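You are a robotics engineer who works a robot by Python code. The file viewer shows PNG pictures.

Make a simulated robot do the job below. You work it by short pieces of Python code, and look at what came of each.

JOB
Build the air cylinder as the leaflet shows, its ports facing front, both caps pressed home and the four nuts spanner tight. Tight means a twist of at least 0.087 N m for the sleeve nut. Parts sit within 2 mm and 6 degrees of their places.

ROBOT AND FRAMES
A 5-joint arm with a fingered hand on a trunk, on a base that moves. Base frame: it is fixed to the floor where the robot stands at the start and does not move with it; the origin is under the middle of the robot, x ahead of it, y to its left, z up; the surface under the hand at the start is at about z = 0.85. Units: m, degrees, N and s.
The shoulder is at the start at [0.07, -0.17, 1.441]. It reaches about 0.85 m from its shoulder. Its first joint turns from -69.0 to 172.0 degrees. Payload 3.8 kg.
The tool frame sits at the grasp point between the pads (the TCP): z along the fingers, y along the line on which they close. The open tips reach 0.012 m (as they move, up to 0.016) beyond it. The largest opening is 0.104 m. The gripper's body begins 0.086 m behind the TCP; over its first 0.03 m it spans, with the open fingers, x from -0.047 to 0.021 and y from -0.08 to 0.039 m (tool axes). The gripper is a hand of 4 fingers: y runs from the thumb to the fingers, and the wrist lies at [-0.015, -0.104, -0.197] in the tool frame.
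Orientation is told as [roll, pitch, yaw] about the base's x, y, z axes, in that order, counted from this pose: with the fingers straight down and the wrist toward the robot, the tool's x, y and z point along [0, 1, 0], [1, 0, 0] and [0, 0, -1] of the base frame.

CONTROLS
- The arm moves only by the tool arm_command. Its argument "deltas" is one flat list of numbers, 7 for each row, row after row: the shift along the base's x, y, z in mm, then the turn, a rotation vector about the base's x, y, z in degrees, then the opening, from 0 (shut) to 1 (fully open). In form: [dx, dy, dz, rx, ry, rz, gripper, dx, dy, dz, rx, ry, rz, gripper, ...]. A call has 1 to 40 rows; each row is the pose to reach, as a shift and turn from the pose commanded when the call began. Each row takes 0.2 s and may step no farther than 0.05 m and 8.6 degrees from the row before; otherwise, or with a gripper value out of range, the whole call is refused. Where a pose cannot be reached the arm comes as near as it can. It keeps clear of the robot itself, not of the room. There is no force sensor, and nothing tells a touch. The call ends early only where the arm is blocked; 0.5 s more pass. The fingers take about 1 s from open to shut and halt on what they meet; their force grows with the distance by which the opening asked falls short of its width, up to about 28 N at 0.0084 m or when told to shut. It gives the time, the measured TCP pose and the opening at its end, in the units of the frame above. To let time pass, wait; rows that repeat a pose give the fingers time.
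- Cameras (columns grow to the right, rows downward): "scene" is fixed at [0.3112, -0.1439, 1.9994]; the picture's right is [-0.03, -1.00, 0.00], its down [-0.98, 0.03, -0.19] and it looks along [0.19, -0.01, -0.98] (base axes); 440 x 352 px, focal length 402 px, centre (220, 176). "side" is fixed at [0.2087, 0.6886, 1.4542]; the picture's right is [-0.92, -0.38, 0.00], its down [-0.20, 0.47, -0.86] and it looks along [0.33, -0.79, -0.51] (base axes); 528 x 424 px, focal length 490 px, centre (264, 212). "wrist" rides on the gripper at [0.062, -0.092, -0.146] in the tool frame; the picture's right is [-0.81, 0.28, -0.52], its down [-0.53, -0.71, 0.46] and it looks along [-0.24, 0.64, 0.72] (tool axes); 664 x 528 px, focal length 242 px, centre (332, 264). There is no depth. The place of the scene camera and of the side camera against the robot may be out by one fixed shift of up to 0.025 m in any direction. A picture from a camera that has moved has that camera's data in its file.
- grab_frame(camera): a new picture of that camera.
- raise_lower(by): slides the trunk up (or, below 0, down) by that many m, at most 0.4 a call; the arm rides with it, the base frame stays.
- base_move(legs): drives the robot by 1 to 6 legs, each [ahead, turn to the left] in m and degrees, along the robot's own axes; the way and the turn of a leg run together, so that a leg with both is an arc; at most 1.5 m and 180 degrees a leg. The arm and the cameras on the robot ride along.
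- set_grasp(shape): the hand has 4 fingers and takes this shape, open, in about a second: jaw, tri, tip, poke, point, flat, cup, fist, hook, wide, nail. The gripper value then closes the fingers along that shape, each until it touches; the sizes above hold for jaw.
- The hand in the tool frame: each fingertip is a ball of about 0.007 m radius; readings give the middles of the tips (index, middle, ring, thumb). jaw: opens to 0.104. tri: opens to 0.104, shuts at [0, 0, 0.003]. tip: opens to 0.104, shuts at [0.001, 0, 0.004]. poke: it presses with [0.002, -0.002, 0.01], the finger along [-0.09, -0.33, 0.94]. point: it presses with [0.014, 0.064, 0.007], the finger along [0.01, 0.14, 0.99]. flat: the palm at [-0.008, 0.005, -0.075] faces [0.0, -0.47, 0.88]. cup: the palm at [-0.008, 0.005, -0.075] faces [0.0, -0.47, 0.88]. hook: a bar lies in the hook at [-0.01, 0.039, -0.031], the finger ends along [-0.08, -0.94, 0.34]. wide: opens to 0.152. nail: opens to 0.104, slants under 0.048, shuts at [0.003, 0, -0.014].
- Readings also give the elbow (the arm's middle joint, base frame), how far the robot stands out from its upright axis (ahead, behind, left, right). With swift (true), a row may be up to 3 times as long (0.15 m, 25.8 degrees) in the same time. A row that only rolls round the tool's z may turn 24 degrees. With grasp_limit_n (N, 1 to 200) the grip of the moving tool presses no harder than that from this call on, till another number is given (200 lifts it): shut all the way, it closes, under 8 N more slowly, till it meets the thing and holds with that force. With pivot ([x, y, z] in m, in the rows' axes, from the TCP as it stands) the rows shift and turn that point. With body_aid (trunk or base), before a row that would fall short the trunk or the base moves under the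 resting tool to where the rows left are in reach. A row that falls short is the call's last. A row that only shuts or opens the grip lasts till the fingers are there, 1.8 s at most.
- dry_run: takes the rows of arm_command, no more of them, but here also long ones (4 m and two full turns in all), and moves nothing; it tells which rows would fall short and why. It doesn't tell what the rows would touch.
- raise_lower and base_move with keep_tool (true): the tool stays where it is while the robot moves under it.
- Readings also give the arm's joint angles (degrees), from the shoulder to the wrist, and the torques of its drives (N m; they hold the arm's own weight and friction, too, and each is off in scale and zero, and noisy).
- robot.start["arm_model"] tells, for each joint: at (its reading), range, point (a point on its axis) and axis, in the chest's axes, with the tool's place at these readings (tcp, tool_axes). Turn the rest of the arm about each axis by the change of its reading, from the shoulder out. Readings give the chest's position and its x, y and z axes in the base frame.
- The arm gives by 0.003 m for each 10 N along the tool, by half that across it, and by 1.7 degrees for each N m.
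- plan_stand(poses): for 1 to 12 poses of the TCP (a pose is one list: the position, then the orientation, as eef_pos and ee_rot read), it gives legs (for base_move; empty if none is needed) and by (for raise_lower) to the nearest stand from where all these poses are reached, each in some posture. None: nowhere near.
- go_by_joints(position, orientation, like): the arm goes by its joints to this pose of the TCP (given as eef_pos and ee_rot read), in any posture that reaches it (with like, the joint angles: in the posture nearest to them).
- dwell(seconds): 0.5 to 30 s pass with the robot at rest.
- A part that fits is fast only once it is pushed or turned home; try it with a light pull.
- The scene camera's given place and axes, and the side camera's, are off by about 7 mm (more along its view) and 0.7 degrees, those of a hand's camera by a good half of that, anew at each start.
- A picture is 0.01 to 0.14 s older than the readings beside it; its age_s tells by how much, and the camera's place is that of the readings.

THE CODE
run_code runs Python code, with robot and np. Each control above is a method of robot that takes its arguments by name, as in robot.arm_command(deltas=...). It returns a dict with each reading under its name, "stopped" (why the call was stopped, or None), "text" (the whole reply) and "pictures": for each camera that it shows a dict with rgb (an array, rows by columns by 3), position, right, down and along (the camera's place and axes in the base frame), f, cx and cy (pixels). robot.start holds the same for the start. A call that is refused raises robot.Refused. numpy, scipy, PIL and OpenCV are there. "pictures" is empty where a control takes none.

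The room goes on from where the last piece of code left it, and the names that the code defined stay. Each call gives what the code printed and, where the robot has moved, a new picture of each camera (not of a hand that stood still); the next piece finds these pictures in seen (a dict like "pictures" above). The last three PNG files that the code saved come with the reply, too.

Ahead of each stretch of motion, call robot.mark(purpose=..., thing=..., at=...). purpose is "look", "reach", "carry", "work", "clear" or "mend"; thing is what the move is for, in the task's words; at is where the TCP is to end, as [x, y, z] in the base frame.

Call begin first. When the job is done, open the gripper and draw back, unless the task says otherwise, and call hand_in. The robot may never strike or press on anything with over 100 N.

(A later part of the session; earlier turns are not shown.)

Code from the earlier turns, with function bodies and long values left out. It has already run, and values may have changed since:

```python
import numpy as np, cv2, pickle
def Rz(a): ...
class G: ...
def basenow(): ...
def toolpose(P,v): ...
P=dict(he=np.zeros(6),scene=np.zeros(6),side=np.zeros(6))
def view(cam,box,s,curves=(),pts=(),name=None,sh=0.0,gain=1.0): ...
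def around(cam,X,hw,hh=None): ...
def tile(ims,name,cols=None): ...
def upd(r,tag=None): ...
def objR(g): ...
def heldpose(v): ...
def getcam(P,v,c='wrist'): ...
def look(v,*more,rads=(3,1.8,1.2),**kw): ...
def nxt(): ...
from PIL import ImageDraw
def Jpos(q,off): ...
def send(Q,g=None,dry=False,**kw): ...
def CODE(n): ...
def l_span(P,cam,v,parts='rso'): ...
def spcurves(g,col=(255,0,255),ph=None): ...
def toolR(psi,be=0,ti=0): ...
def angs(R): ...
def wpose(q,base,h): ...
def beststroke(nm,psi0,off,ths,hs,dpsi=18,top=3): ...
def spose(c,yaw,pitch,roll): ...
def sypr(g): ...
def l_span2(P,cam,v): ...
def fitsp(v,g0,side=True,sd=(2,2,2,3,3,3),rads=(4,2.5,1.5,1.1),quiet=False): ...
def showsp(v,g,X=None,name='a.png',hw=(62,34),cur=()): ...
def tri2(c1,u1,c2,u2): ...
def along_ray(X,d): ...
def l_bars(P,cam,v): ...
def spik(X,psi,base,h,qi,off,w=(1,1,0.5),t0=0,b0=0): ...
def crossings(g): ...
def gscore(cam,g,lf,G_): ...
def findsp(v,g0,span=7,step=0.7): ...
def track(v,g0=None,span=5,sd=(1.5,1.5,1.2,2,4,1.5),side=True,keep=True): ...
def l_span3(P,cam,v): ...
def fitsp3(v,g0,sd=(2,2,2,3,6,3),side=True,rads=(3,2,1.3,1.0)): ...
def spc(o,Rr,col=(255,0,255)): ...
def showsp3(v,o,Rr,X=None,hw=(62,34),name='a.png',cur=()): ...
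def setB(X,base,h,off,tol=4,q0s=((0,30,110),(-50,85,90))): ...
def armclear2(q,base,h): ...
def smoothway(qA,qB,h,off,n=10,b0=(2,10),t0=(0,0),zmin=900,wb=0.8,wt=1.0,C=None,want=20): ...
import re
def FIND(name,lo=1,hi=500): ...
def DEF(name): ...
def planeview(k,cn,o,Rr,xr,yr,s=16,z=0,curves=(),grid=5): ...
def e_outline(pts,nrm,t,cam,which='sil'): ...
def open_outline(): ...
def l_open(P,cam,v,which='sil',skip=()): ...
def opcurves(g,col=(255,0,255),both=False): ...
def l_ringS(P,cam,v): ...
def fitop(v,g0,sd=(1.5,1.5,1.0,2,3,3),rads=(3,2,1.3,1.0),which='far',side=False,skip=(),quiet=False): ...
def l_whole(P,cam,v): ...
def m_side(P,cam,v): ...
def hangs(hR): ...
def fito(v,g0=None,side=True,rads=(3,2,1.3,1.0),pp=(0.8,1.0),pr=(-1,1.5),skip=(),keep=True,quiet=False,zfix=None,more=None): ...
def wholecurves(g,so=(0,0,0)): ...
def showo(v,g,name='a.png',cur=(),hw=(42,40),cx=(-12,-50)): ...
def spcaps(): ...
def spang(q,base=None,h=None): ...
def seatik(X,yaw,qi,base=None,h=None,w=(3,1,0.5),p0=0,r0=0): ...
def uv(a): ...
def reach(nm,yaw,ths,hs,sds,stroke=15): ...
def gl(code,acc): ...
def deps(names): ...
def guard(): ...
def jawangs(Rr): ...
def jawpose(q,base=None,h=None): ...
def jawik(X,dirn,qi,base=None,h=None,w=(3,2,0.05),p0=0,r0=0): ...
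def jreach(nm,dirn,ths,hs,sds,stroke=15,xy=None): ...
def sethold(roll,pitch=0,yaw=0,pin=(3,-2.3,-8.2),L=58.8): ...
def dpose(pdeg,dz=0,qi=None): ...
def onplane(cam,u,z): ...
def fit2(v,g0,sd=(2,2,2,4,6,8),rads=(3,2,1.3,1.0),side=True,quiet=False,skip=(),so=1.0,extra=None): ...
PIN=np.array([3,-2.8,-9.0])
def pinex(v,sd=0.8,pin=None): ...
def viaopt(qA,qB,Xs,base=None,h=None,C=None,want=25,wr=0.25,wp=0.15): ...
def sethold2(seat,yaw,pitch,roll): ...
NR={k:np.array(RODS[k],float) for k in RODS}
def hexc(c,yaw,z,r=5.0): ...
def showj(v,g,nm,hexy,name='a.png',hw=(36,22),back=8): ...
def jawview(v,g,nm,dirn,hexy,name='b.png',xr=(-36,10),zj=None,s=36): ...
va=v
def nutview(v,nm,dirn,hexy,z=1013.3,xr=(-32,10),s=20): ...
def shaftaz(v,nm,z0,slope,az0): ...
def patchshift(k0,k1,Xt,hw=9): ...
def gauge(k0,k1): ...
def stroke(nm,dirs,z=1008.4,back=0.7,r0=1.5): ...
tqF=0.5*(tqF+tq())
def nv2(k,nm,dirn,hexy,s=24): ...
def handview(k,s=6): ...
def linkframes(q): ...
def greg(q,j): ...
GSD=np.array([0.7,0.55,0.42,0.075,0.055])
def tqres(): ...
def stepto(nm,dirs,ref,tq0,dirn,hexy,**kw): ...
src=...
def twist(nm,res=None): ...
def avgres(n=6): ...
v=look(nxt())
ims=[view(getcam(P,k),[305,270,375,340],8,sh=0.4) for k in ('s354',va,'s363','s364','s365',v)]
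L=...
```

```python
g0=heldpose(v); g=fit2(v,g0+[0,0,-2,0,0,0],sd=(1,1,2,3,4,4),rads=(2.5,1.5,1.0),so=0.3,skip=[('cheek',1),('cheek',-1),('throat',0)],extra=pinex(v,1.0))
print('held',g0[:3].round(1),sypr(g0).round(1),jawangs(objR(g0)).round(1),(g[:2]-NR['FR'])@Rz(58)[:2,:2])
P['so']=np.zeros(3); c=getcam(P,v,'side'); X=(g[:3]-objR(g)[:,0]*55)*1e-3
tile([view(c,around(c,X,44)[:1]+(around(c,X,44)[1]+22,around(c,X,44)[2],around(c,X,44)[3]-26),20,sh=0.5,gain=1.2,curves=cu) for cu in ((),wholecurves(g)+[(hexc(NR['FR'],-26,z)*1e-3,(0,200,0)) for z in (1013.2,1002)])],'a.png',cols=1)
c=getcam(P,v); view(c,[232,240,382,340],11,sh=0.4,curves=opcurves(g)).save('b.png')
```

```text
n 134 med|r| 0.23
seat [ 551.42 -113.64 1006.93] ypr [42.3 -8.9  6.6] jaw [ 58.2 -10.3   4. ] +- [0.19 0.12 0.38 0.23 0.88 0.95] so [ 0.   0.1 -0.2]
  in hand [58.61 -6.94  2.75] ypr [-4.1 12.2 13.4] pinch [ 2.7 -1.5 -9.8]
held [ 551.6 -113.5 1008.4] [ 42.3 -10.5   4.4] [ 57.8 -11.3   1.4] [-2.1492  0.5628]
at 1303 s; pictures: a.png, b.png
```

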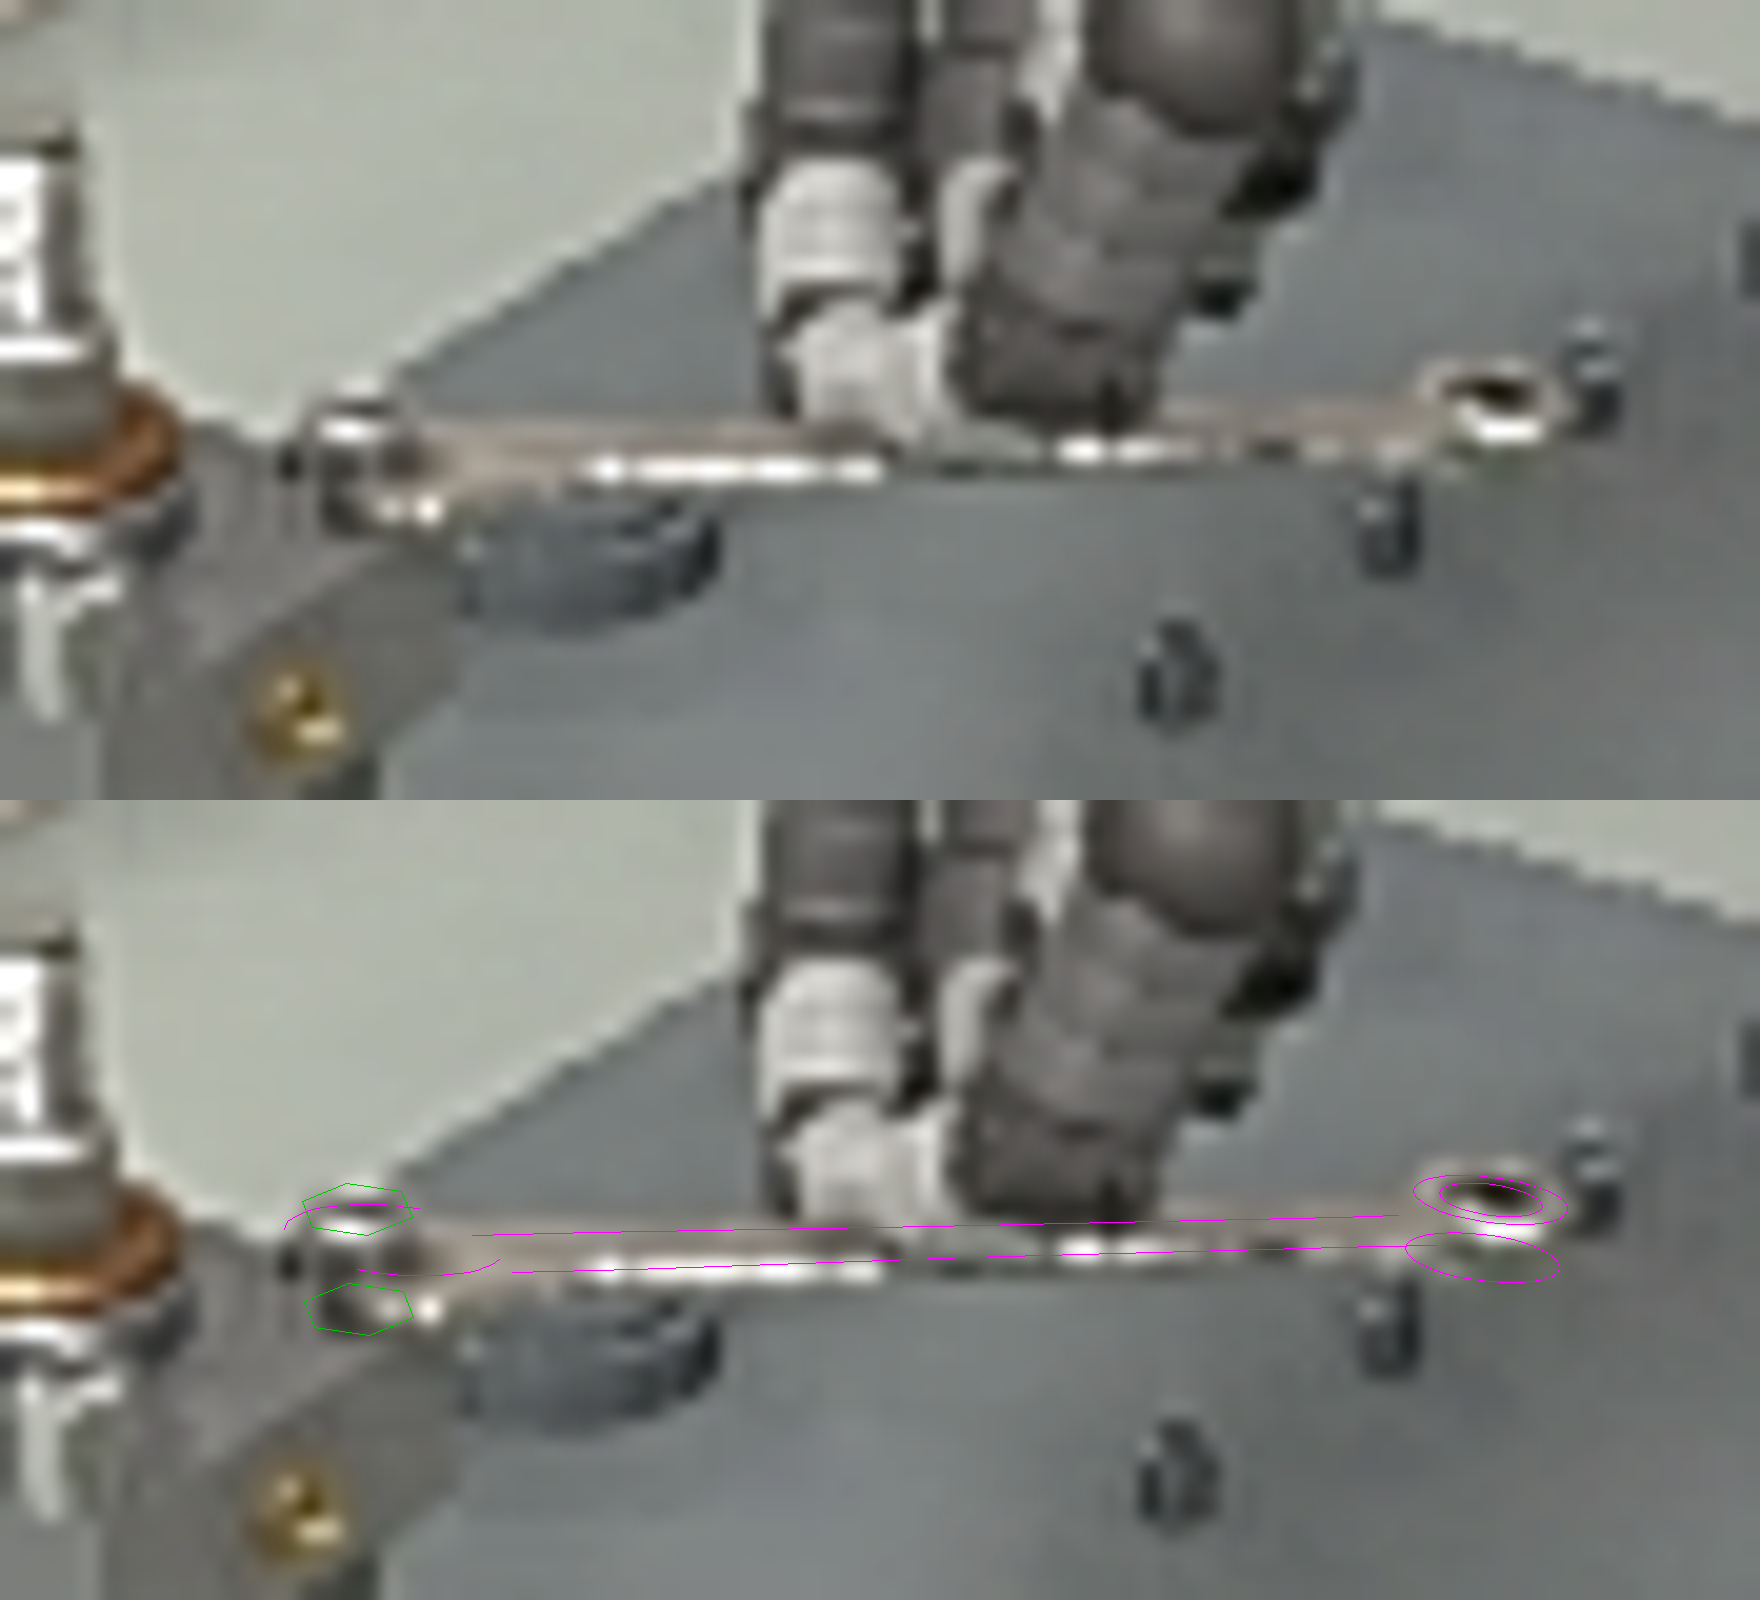

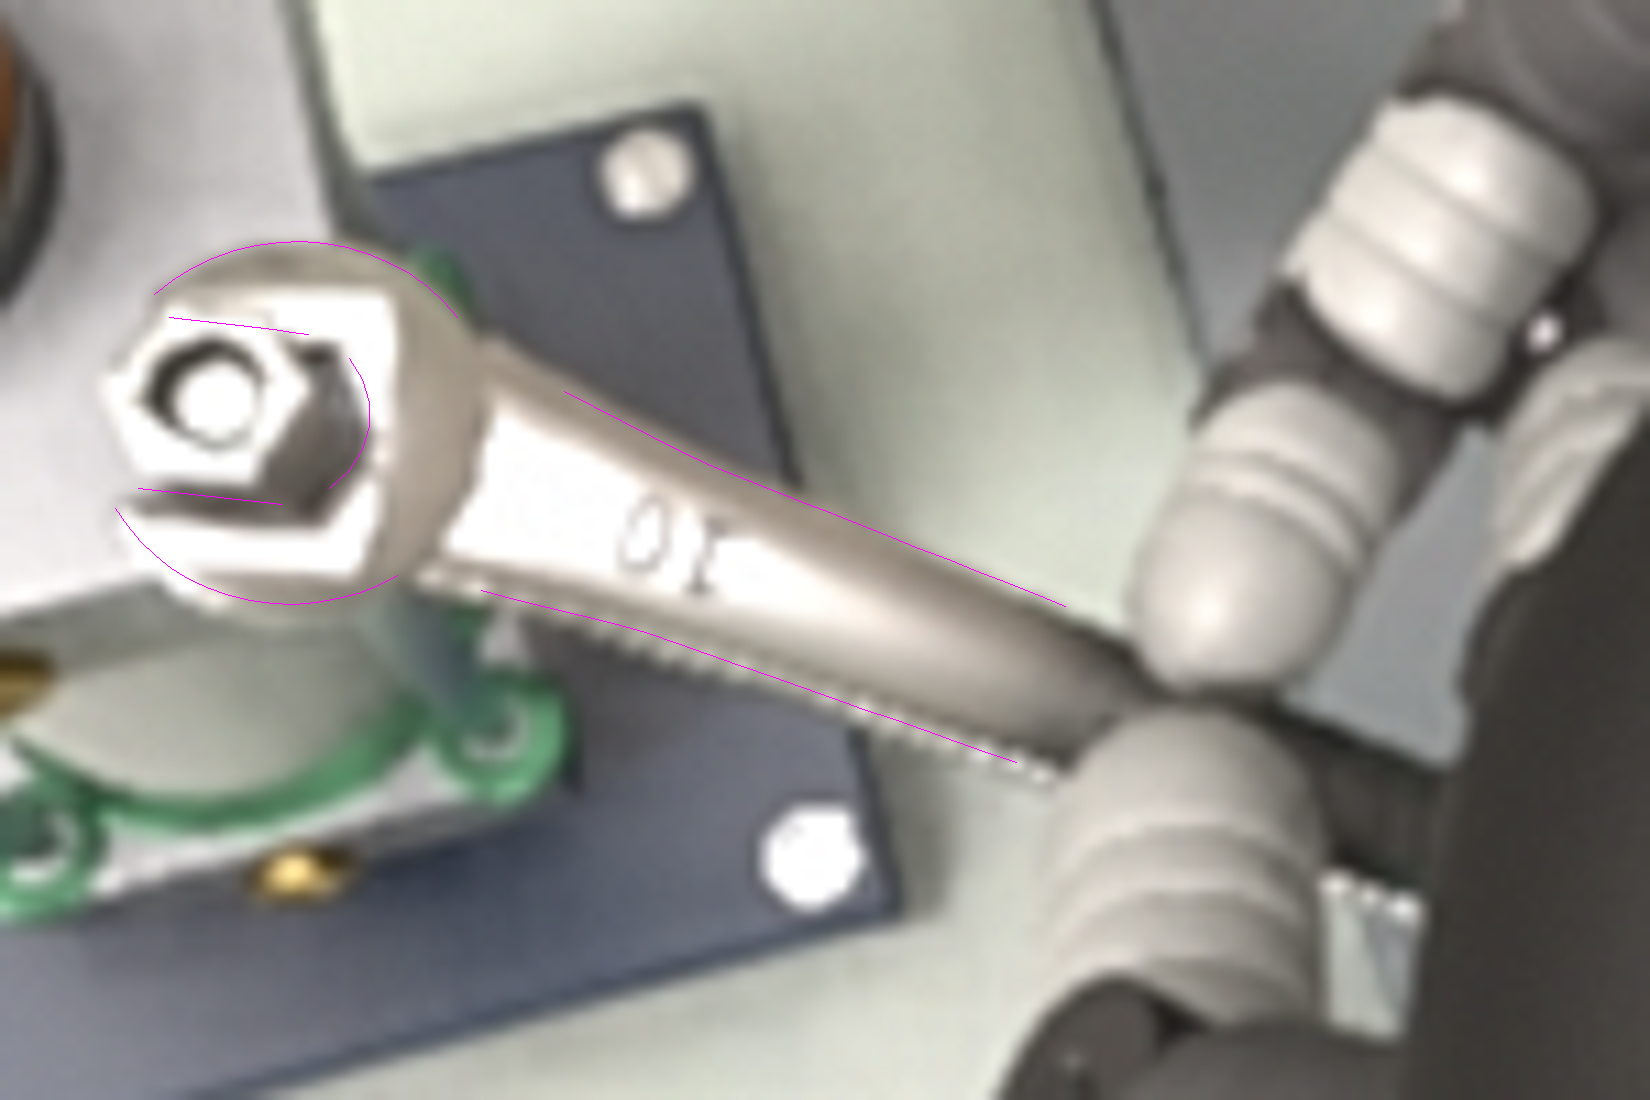

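```python
sethold2((58.6,-6.95,2.9),-4.0,12.2,15.5); print(jawpose(G.q)); vd=v; Ld=L
v=stepto('FR',(56.5,54,51.5,49,47,46),vd,tqF,101,11,back=1.7,z=1007.8,r0=3.0)
L=avgres(2); print(L.round(2))
```

```text
(array([ 551.4056, -113.5677, 1006.8026]), array([57.6496, -9.7224,  1.9723]))
n 228 med|r| 0.09
s367 [ 0.19 -0.71 -0.14 -0.38 -0.01  0.09] +- [0.15 0.11 0.12 0.02 0.04 0.02]
corr mm [-1.13 -1.74  2.42] deg [-0.52 -0.08  0.52]
cmd [ 46.  -18.7   3.3] q [ -5.   3. 107. -74.  79.] w 0.0027 res [ 0.47 -0.25 -0.22  0.2   0.09] twist twist -0.027 +- 0.060 push 1.1 index dy -0.02 thumb dy 0.53 mm
held [ 551.  -113.6 1008.4] [ 46.2 -18.6   3.2]
[[1.41 0.26 0.   0.05 0.02]
 [1.   0.16 0.09 0.12 0.06]]
at 1306 s; pictures: scene, wrist, side, b.png
```

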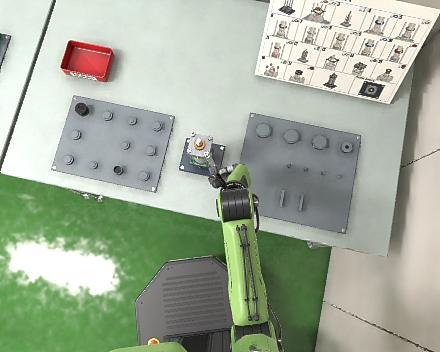

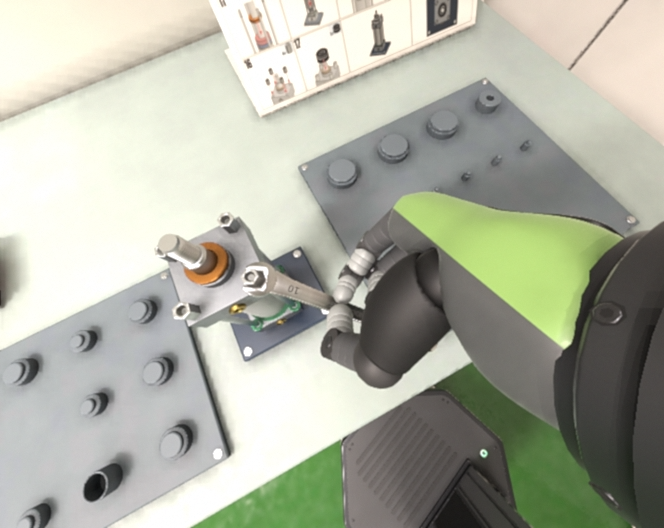

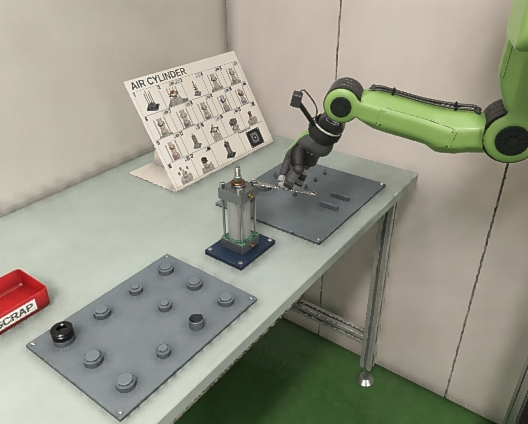

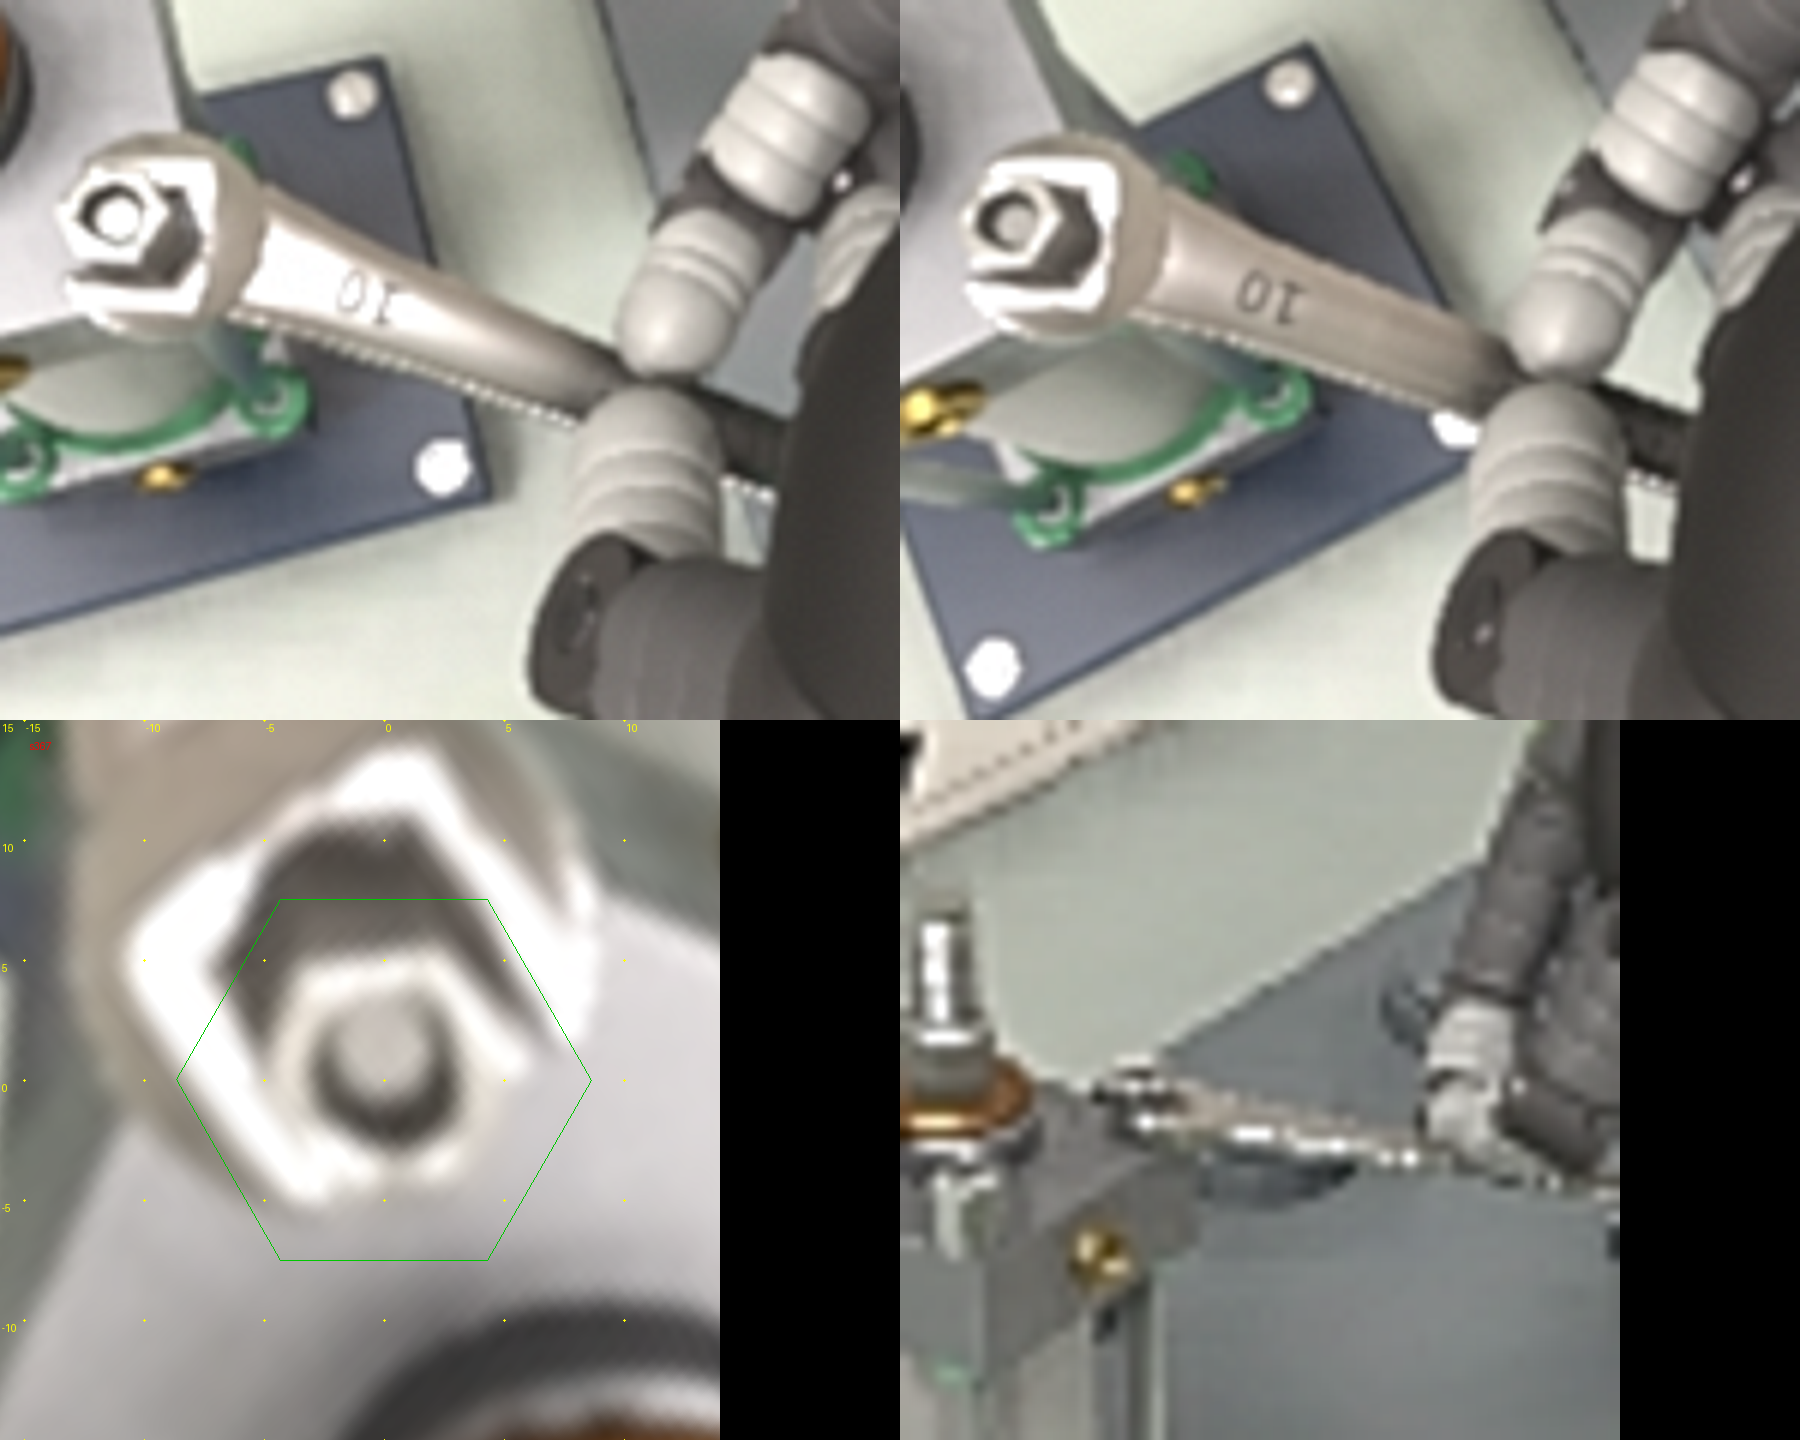

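```python
v=look(nxt()); print(np.array(G.r['fingertips'])[[0,3]]*1e3,G.w,gauge('s367',v))
ims=[view(getcam(P,k),[305,270,375,340],8,sh=0.4,gain=1.4) for k in ('s366','s367',v)]
for k in ('s366','s367',v):
    p,R=toolpose(P,k); c=getcam(P,k,'side'); ims.append(view(c,around(c,p+R@(PIN*1e-3),20),14,sh=0.5,gain=1.3))
tile(ims,'b.png',cols=3)
```

```text
n 226 med|r| 0.10
s368 [ 0.12 -0.4  -0.4  -0.16 -0.08 -0.14] +- [0.14 0.1  0.12 0.02 0.04 0.02]
corr mm [-0.95 -1.44  1.66] deg [-0.39 -0.12  0.33]
[[  4.1   7.2 -14.1]
 [  2.3 -11.8 -14.4]] 0.0027 index dy -0.12 thumb dy -0.06 mm
at 1306 s; pictures: b.png
```

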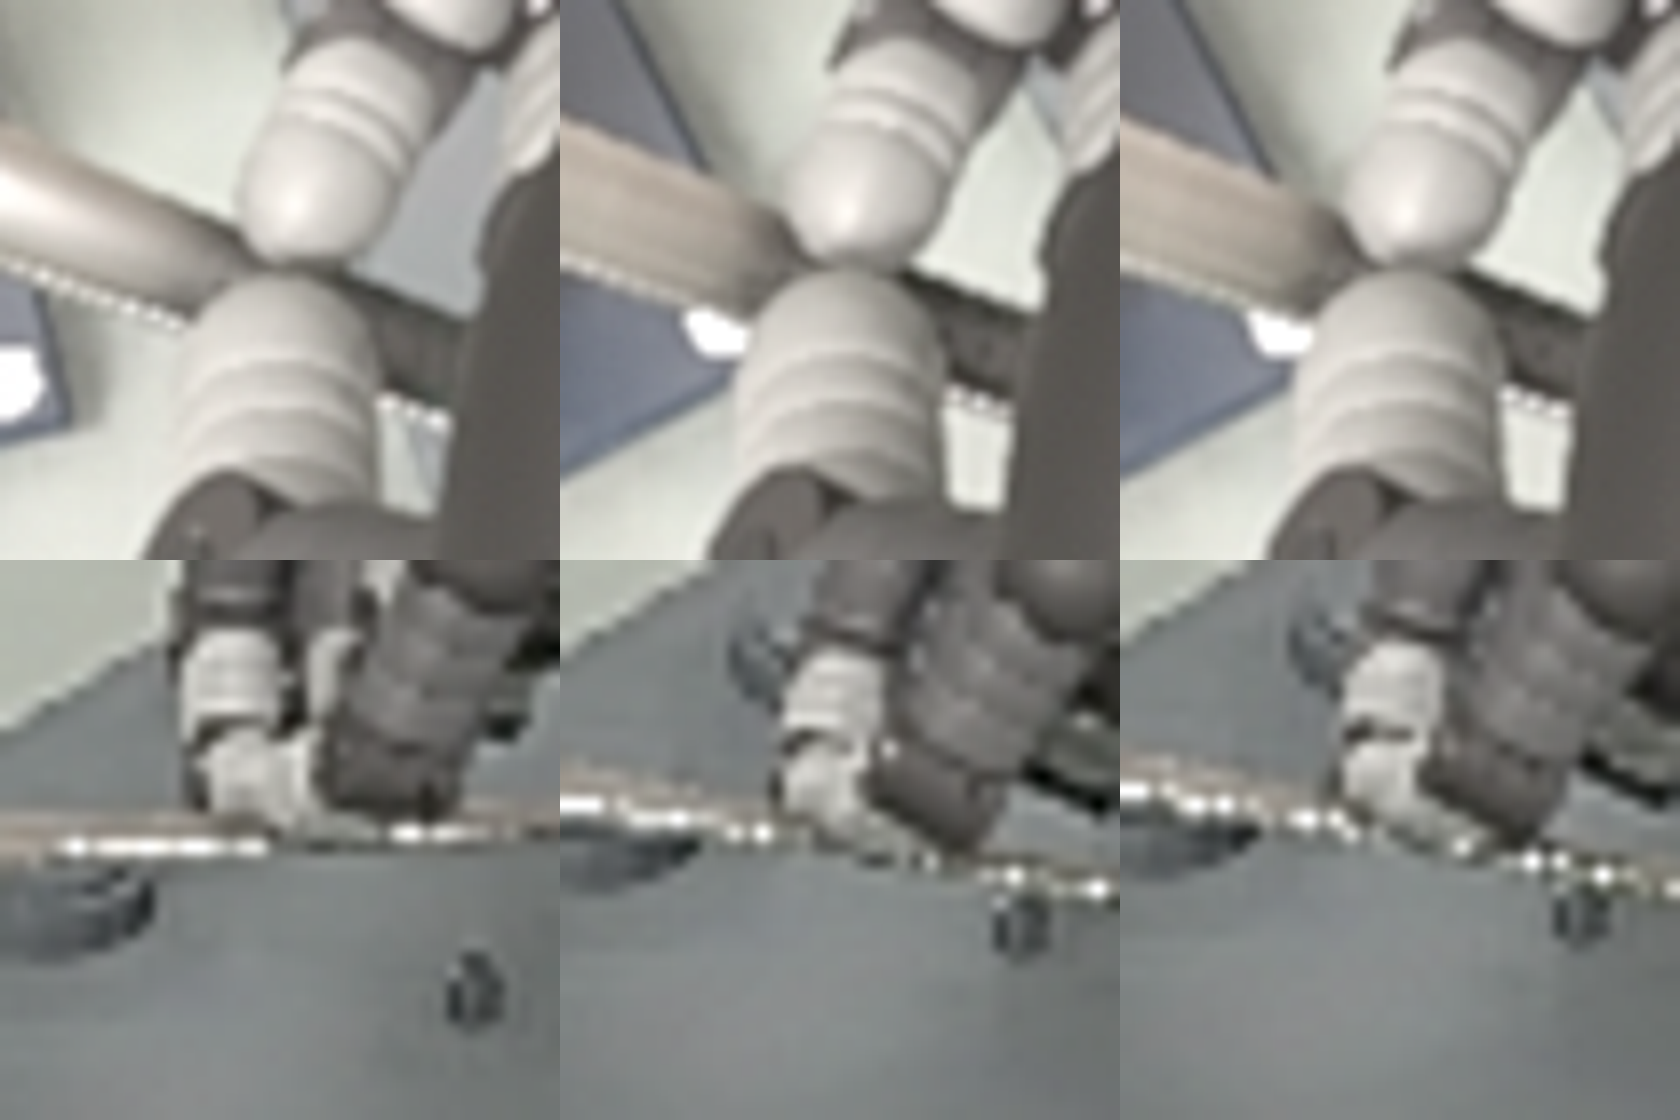

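```python
ims=[]
for k in ('s331','s332','s333','s338','s339','s340'):
    p,R=toolpose(P,k); X=p+R@np.array([0.025,0,-0.01]); c=getcam(P,k); im=view(c,around(c,X,75),4,sh=0.6,gain=1.2); ImageDraw.Draw(im).text((3,3),k,fill=(255,0,0)); ims.append(im)
tile(ims,'a.png',cols=3); ims=[]
for k in ('s331','s332','s333','s338','s339','s340'):
    p,R=toolpose(P,k); X=p+R@np.array([0.0,0,-0.01]); c=getcam(P,k,'side'); im=view(c,around(c,X,37.5),8,sh=0.6,gain=1.3); ImageDraw.Draw(im).text((3,3),k+str(angs(R).round()),fill=(255,0,0)); ims.append(im)
tile(ims,'b.png',cols=3)
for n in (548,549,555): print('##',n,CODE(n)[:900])
```

```text
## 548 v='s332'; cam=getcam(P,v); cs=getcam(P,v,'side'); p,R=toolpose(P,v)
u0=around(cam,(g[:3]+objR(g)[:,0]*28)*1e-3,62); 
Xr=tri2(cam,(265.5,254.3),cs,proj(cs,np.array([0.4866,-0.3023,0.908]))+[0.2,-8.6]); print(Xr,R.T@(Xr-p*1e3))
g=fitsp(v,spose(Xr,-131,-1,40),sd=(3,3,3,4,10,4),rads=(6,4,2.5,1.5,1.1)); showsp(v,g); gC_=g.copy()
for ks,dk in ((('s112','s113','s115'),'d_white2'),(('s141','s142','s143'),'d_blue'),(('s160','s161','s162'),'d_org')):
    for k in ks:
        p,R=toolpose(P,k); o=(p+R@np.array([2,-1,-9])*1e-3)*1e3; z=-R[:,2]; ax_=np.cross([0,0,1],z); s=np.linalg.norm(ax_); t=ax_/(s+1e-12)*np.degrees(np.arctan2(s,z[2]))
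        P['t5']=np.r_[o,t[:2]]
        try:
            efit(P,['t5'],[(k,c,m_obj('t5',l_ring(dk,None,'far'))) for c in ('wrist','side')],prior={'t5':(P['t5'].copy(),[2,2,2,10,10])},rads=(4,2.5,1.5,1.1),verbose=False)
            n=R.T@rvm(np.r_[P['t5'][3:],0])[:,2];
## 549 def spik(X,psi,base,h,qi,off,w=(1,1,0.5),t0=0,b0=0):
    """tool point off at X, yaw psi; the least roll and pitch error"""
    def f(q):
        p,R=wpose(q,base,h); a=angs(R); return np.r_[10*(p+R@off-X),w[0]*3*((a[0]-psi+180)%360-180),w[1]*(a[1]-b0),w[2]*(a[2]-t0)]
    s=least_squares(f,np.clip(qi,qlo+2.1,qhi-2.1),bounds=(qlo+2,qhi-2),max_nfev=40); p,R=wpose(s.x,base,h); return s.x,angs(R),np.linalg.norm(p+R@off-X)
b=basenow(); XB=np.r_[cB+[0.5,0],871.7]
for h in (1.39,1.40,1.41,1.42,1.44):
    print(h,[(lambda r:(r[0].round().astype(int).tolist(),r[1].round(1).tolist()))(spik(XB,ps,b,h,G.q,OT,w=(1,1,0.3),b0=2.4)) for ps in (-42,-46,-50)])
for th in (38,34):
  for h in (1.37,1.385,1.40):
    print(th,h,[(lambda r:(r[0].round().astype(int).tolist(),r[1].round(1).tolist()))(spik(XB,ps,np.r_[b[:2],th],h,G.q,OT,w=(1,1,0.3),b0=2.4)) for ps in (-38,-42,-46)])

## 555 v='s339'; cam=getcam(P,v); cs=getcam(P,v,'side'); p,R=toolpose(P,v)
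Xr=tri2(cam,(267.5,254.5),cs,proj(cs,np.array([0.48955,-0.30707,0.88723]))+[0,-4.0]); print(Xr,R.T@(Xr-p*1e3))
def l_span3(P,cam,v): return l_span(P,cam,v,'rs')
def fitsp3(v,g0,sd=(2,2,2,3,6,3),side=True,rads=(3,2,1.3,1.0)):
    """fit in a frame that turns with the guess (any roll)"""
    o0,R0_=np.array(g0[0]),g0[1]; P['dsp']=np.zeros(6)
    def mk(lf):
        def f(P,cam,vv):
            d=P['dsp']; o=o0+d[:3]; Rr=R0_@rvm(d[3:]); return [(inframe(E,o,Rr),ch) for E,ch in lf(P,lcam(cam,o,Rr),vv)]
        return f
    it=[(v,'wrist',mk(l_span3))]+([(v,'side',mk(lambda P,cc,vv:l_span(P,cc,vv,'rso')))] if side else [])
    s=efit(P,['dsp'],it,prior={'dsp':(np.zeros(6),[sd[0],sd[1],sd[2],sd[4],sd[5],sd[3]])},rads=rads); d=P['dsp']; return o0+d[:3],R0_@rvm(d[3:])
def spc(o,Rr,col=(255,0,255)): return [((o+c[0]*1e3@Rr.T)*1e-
at 1306 s; pictures: a.png, b.png
```

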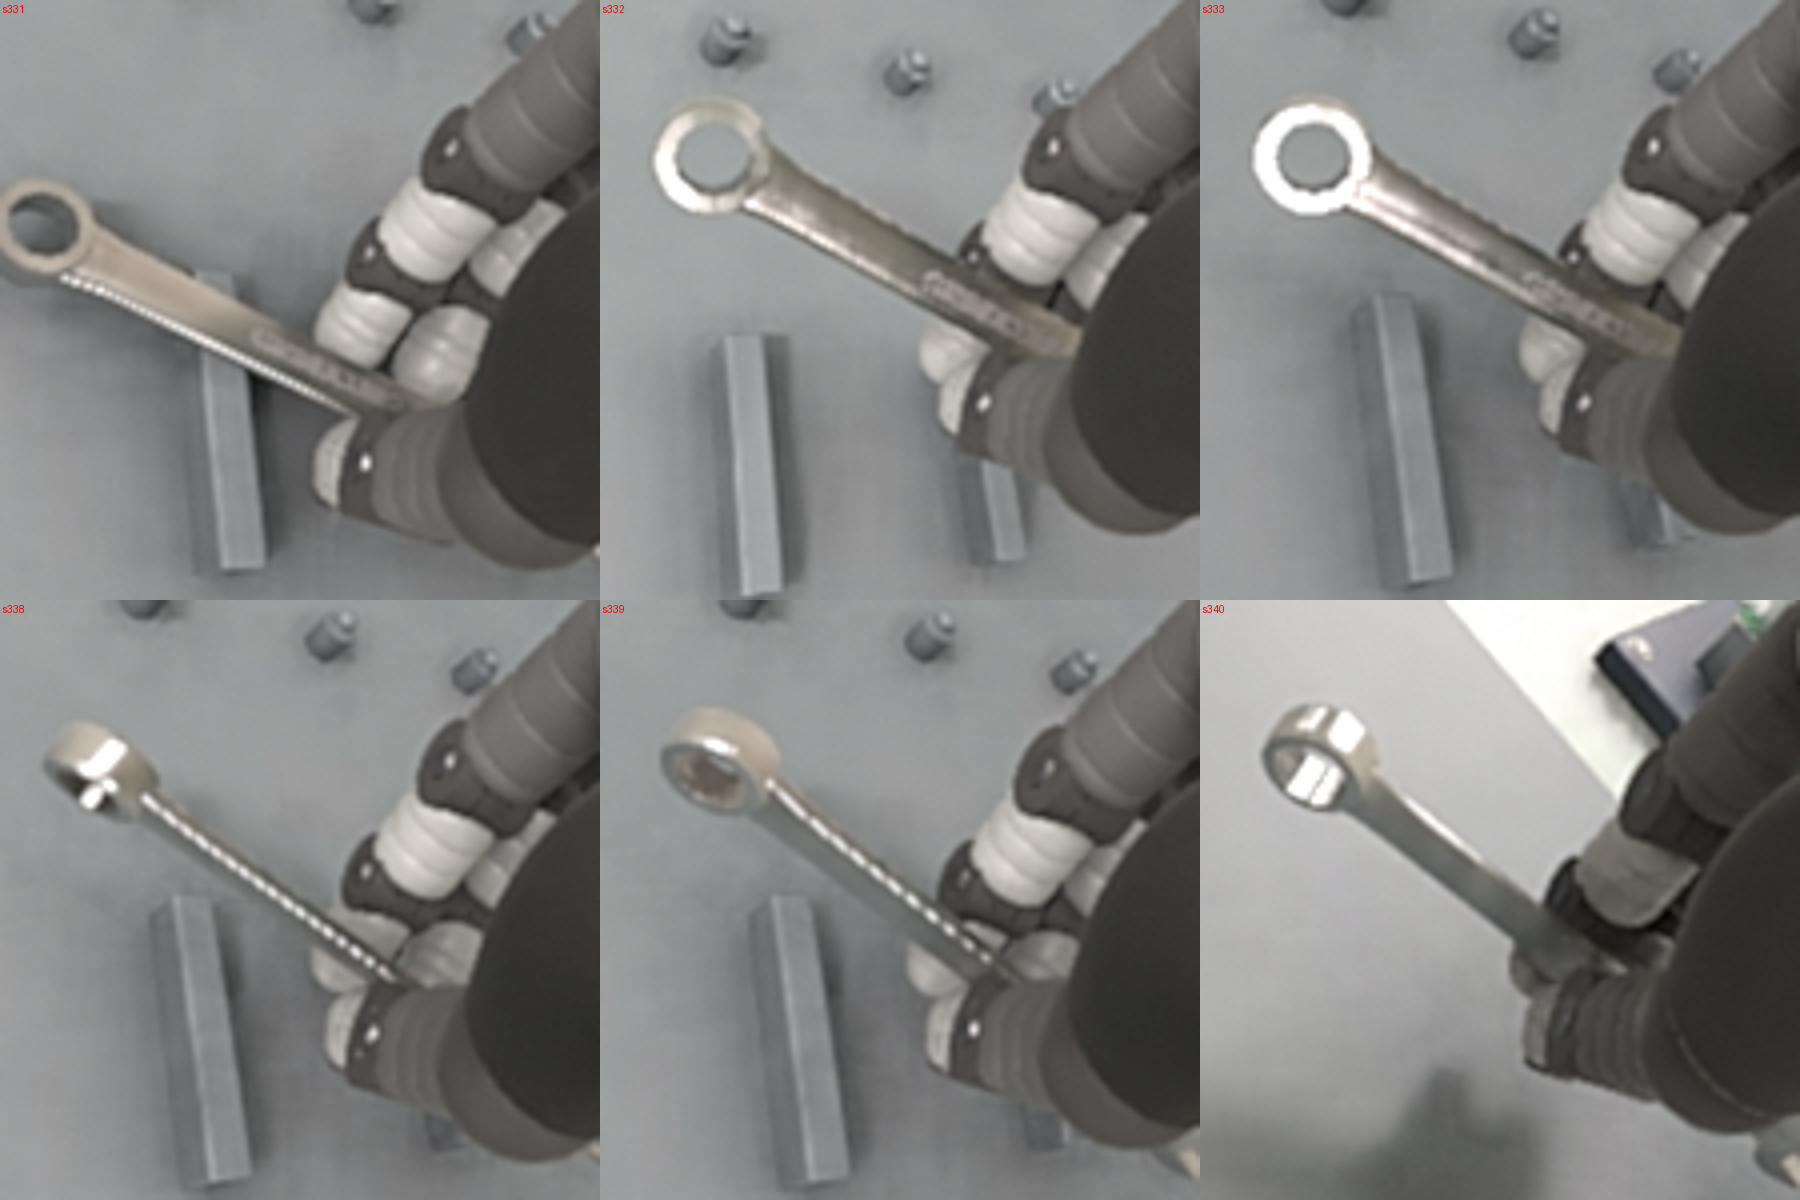

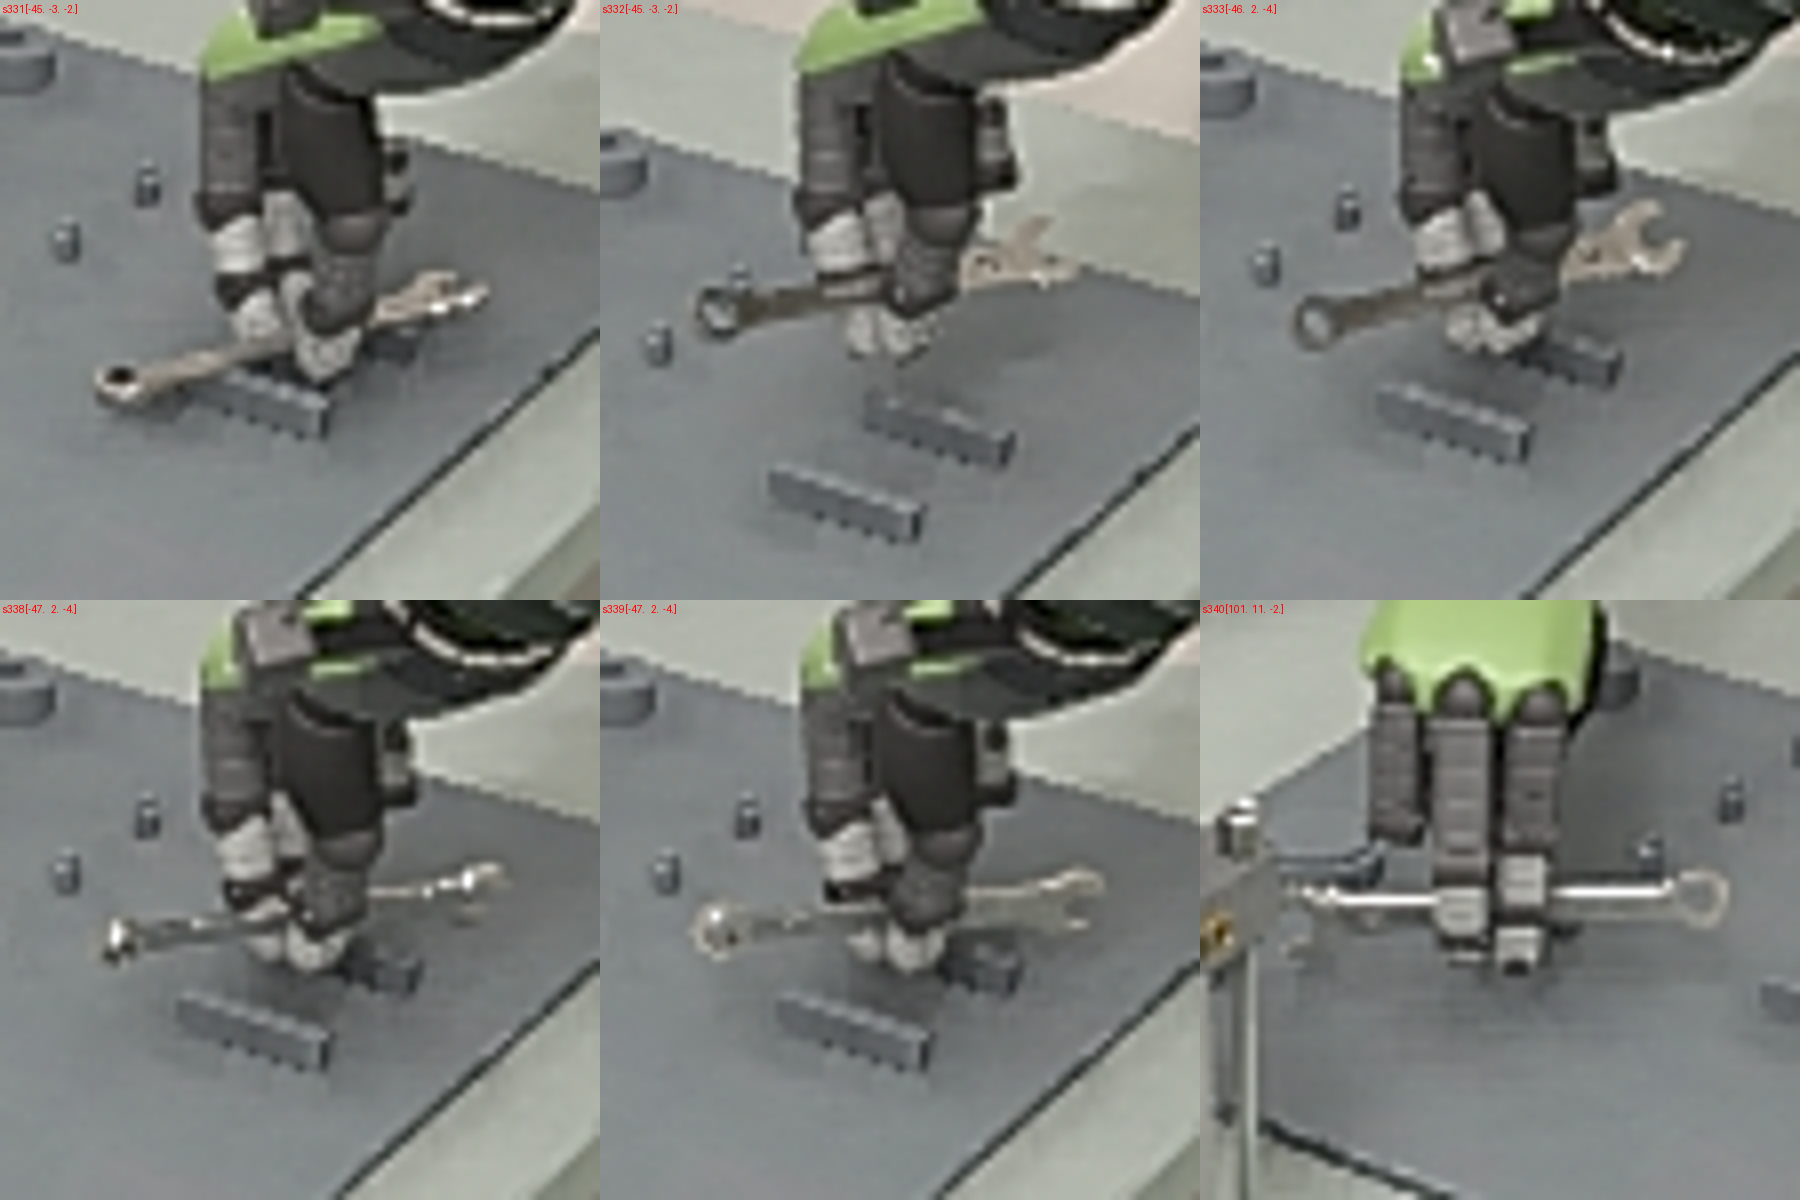

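```python
L1=L.copy(); ve=v
Q,a=stroke('FR',(48,50),back=2.3,z=1008.2,r0=3.0); send(Q,0); L0=avgres(3); v=look(nxt()); print(L0.round(2),gauge(ve,v),G.w)
print('loaded-unloaded',(L1.mean(0)-L0.mean(0)).round(2),twist('FR',L1.mean(0)-L0.mean(0)))
Q=[];q=G.q; pS=jawpose(G.q)[1][1]
for back in (4,7,10,13,15):
    q,a,e=jawik(np.r_[NR['FR']-back*uv(50.5),1008.4],50.5,q,r0=3.0,w=(3,1,0.15),p0=pS); Q.append(q)
robot.mark(purpose='clear',thing='front right nut',at=list(wpose(q,basenow(),G.h)[0]*1e-3))
send(np.array(Q),0); v=look(nxt()); print(a,np.array(G.r['fingertips'])[[0,3]]*1e3,G.w)
c=getcam(P,v,'side'); tile([handview(ve),handview(v),nv2(v,'FR',101,22),view(c,around(c,np.r_[NR['FR']-40*uv(35),1005]*1e-3,36),10,sh=0.5,gain=1.2)],'b.png',cols=2)
```

```text
n 225 med|r| 0.10
s369 [-0.95 -0.18  0.17 -0.11 -0.1  -0.03] +- [0.14 0.09 0.12 0.02 0.04 0.02]
corr mm [-0.8  -0.78  1.98] deg [-0.24 -0.21  0.23]
[[-0.25  0.05  0.27  0.05  0.09]
 [ 0.15  0.02  0.18  0.03  0.05]
 [ 0.57  0.48  0.27  0.03  0.04]] index dy 0.06 thumb dy 0.32 mm 0.0022
loaded-unloaded [ 1.06  0.03 -0.2   0.05 -0.02] twist -0.012 +- 0.058 push 0.3
n 208 med|r| 0.09
s370 [ 0.26  0.46 -0.14 -0.11 -0.15 -0.02] +- [0.17 0.1  0.13 0.02 0.05 0.02]
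corr mm [-0.94 -0.92  1.56] deg [-0.24 -0.01  0.24]
[ 50.4947 -12.6414   2.9391] [[  4.6   7.3 -13.4]
 [  4.9 -11.  -14.5]] 0.0022
at 1309 s; pictures: scene, wrist, side, b.png
```

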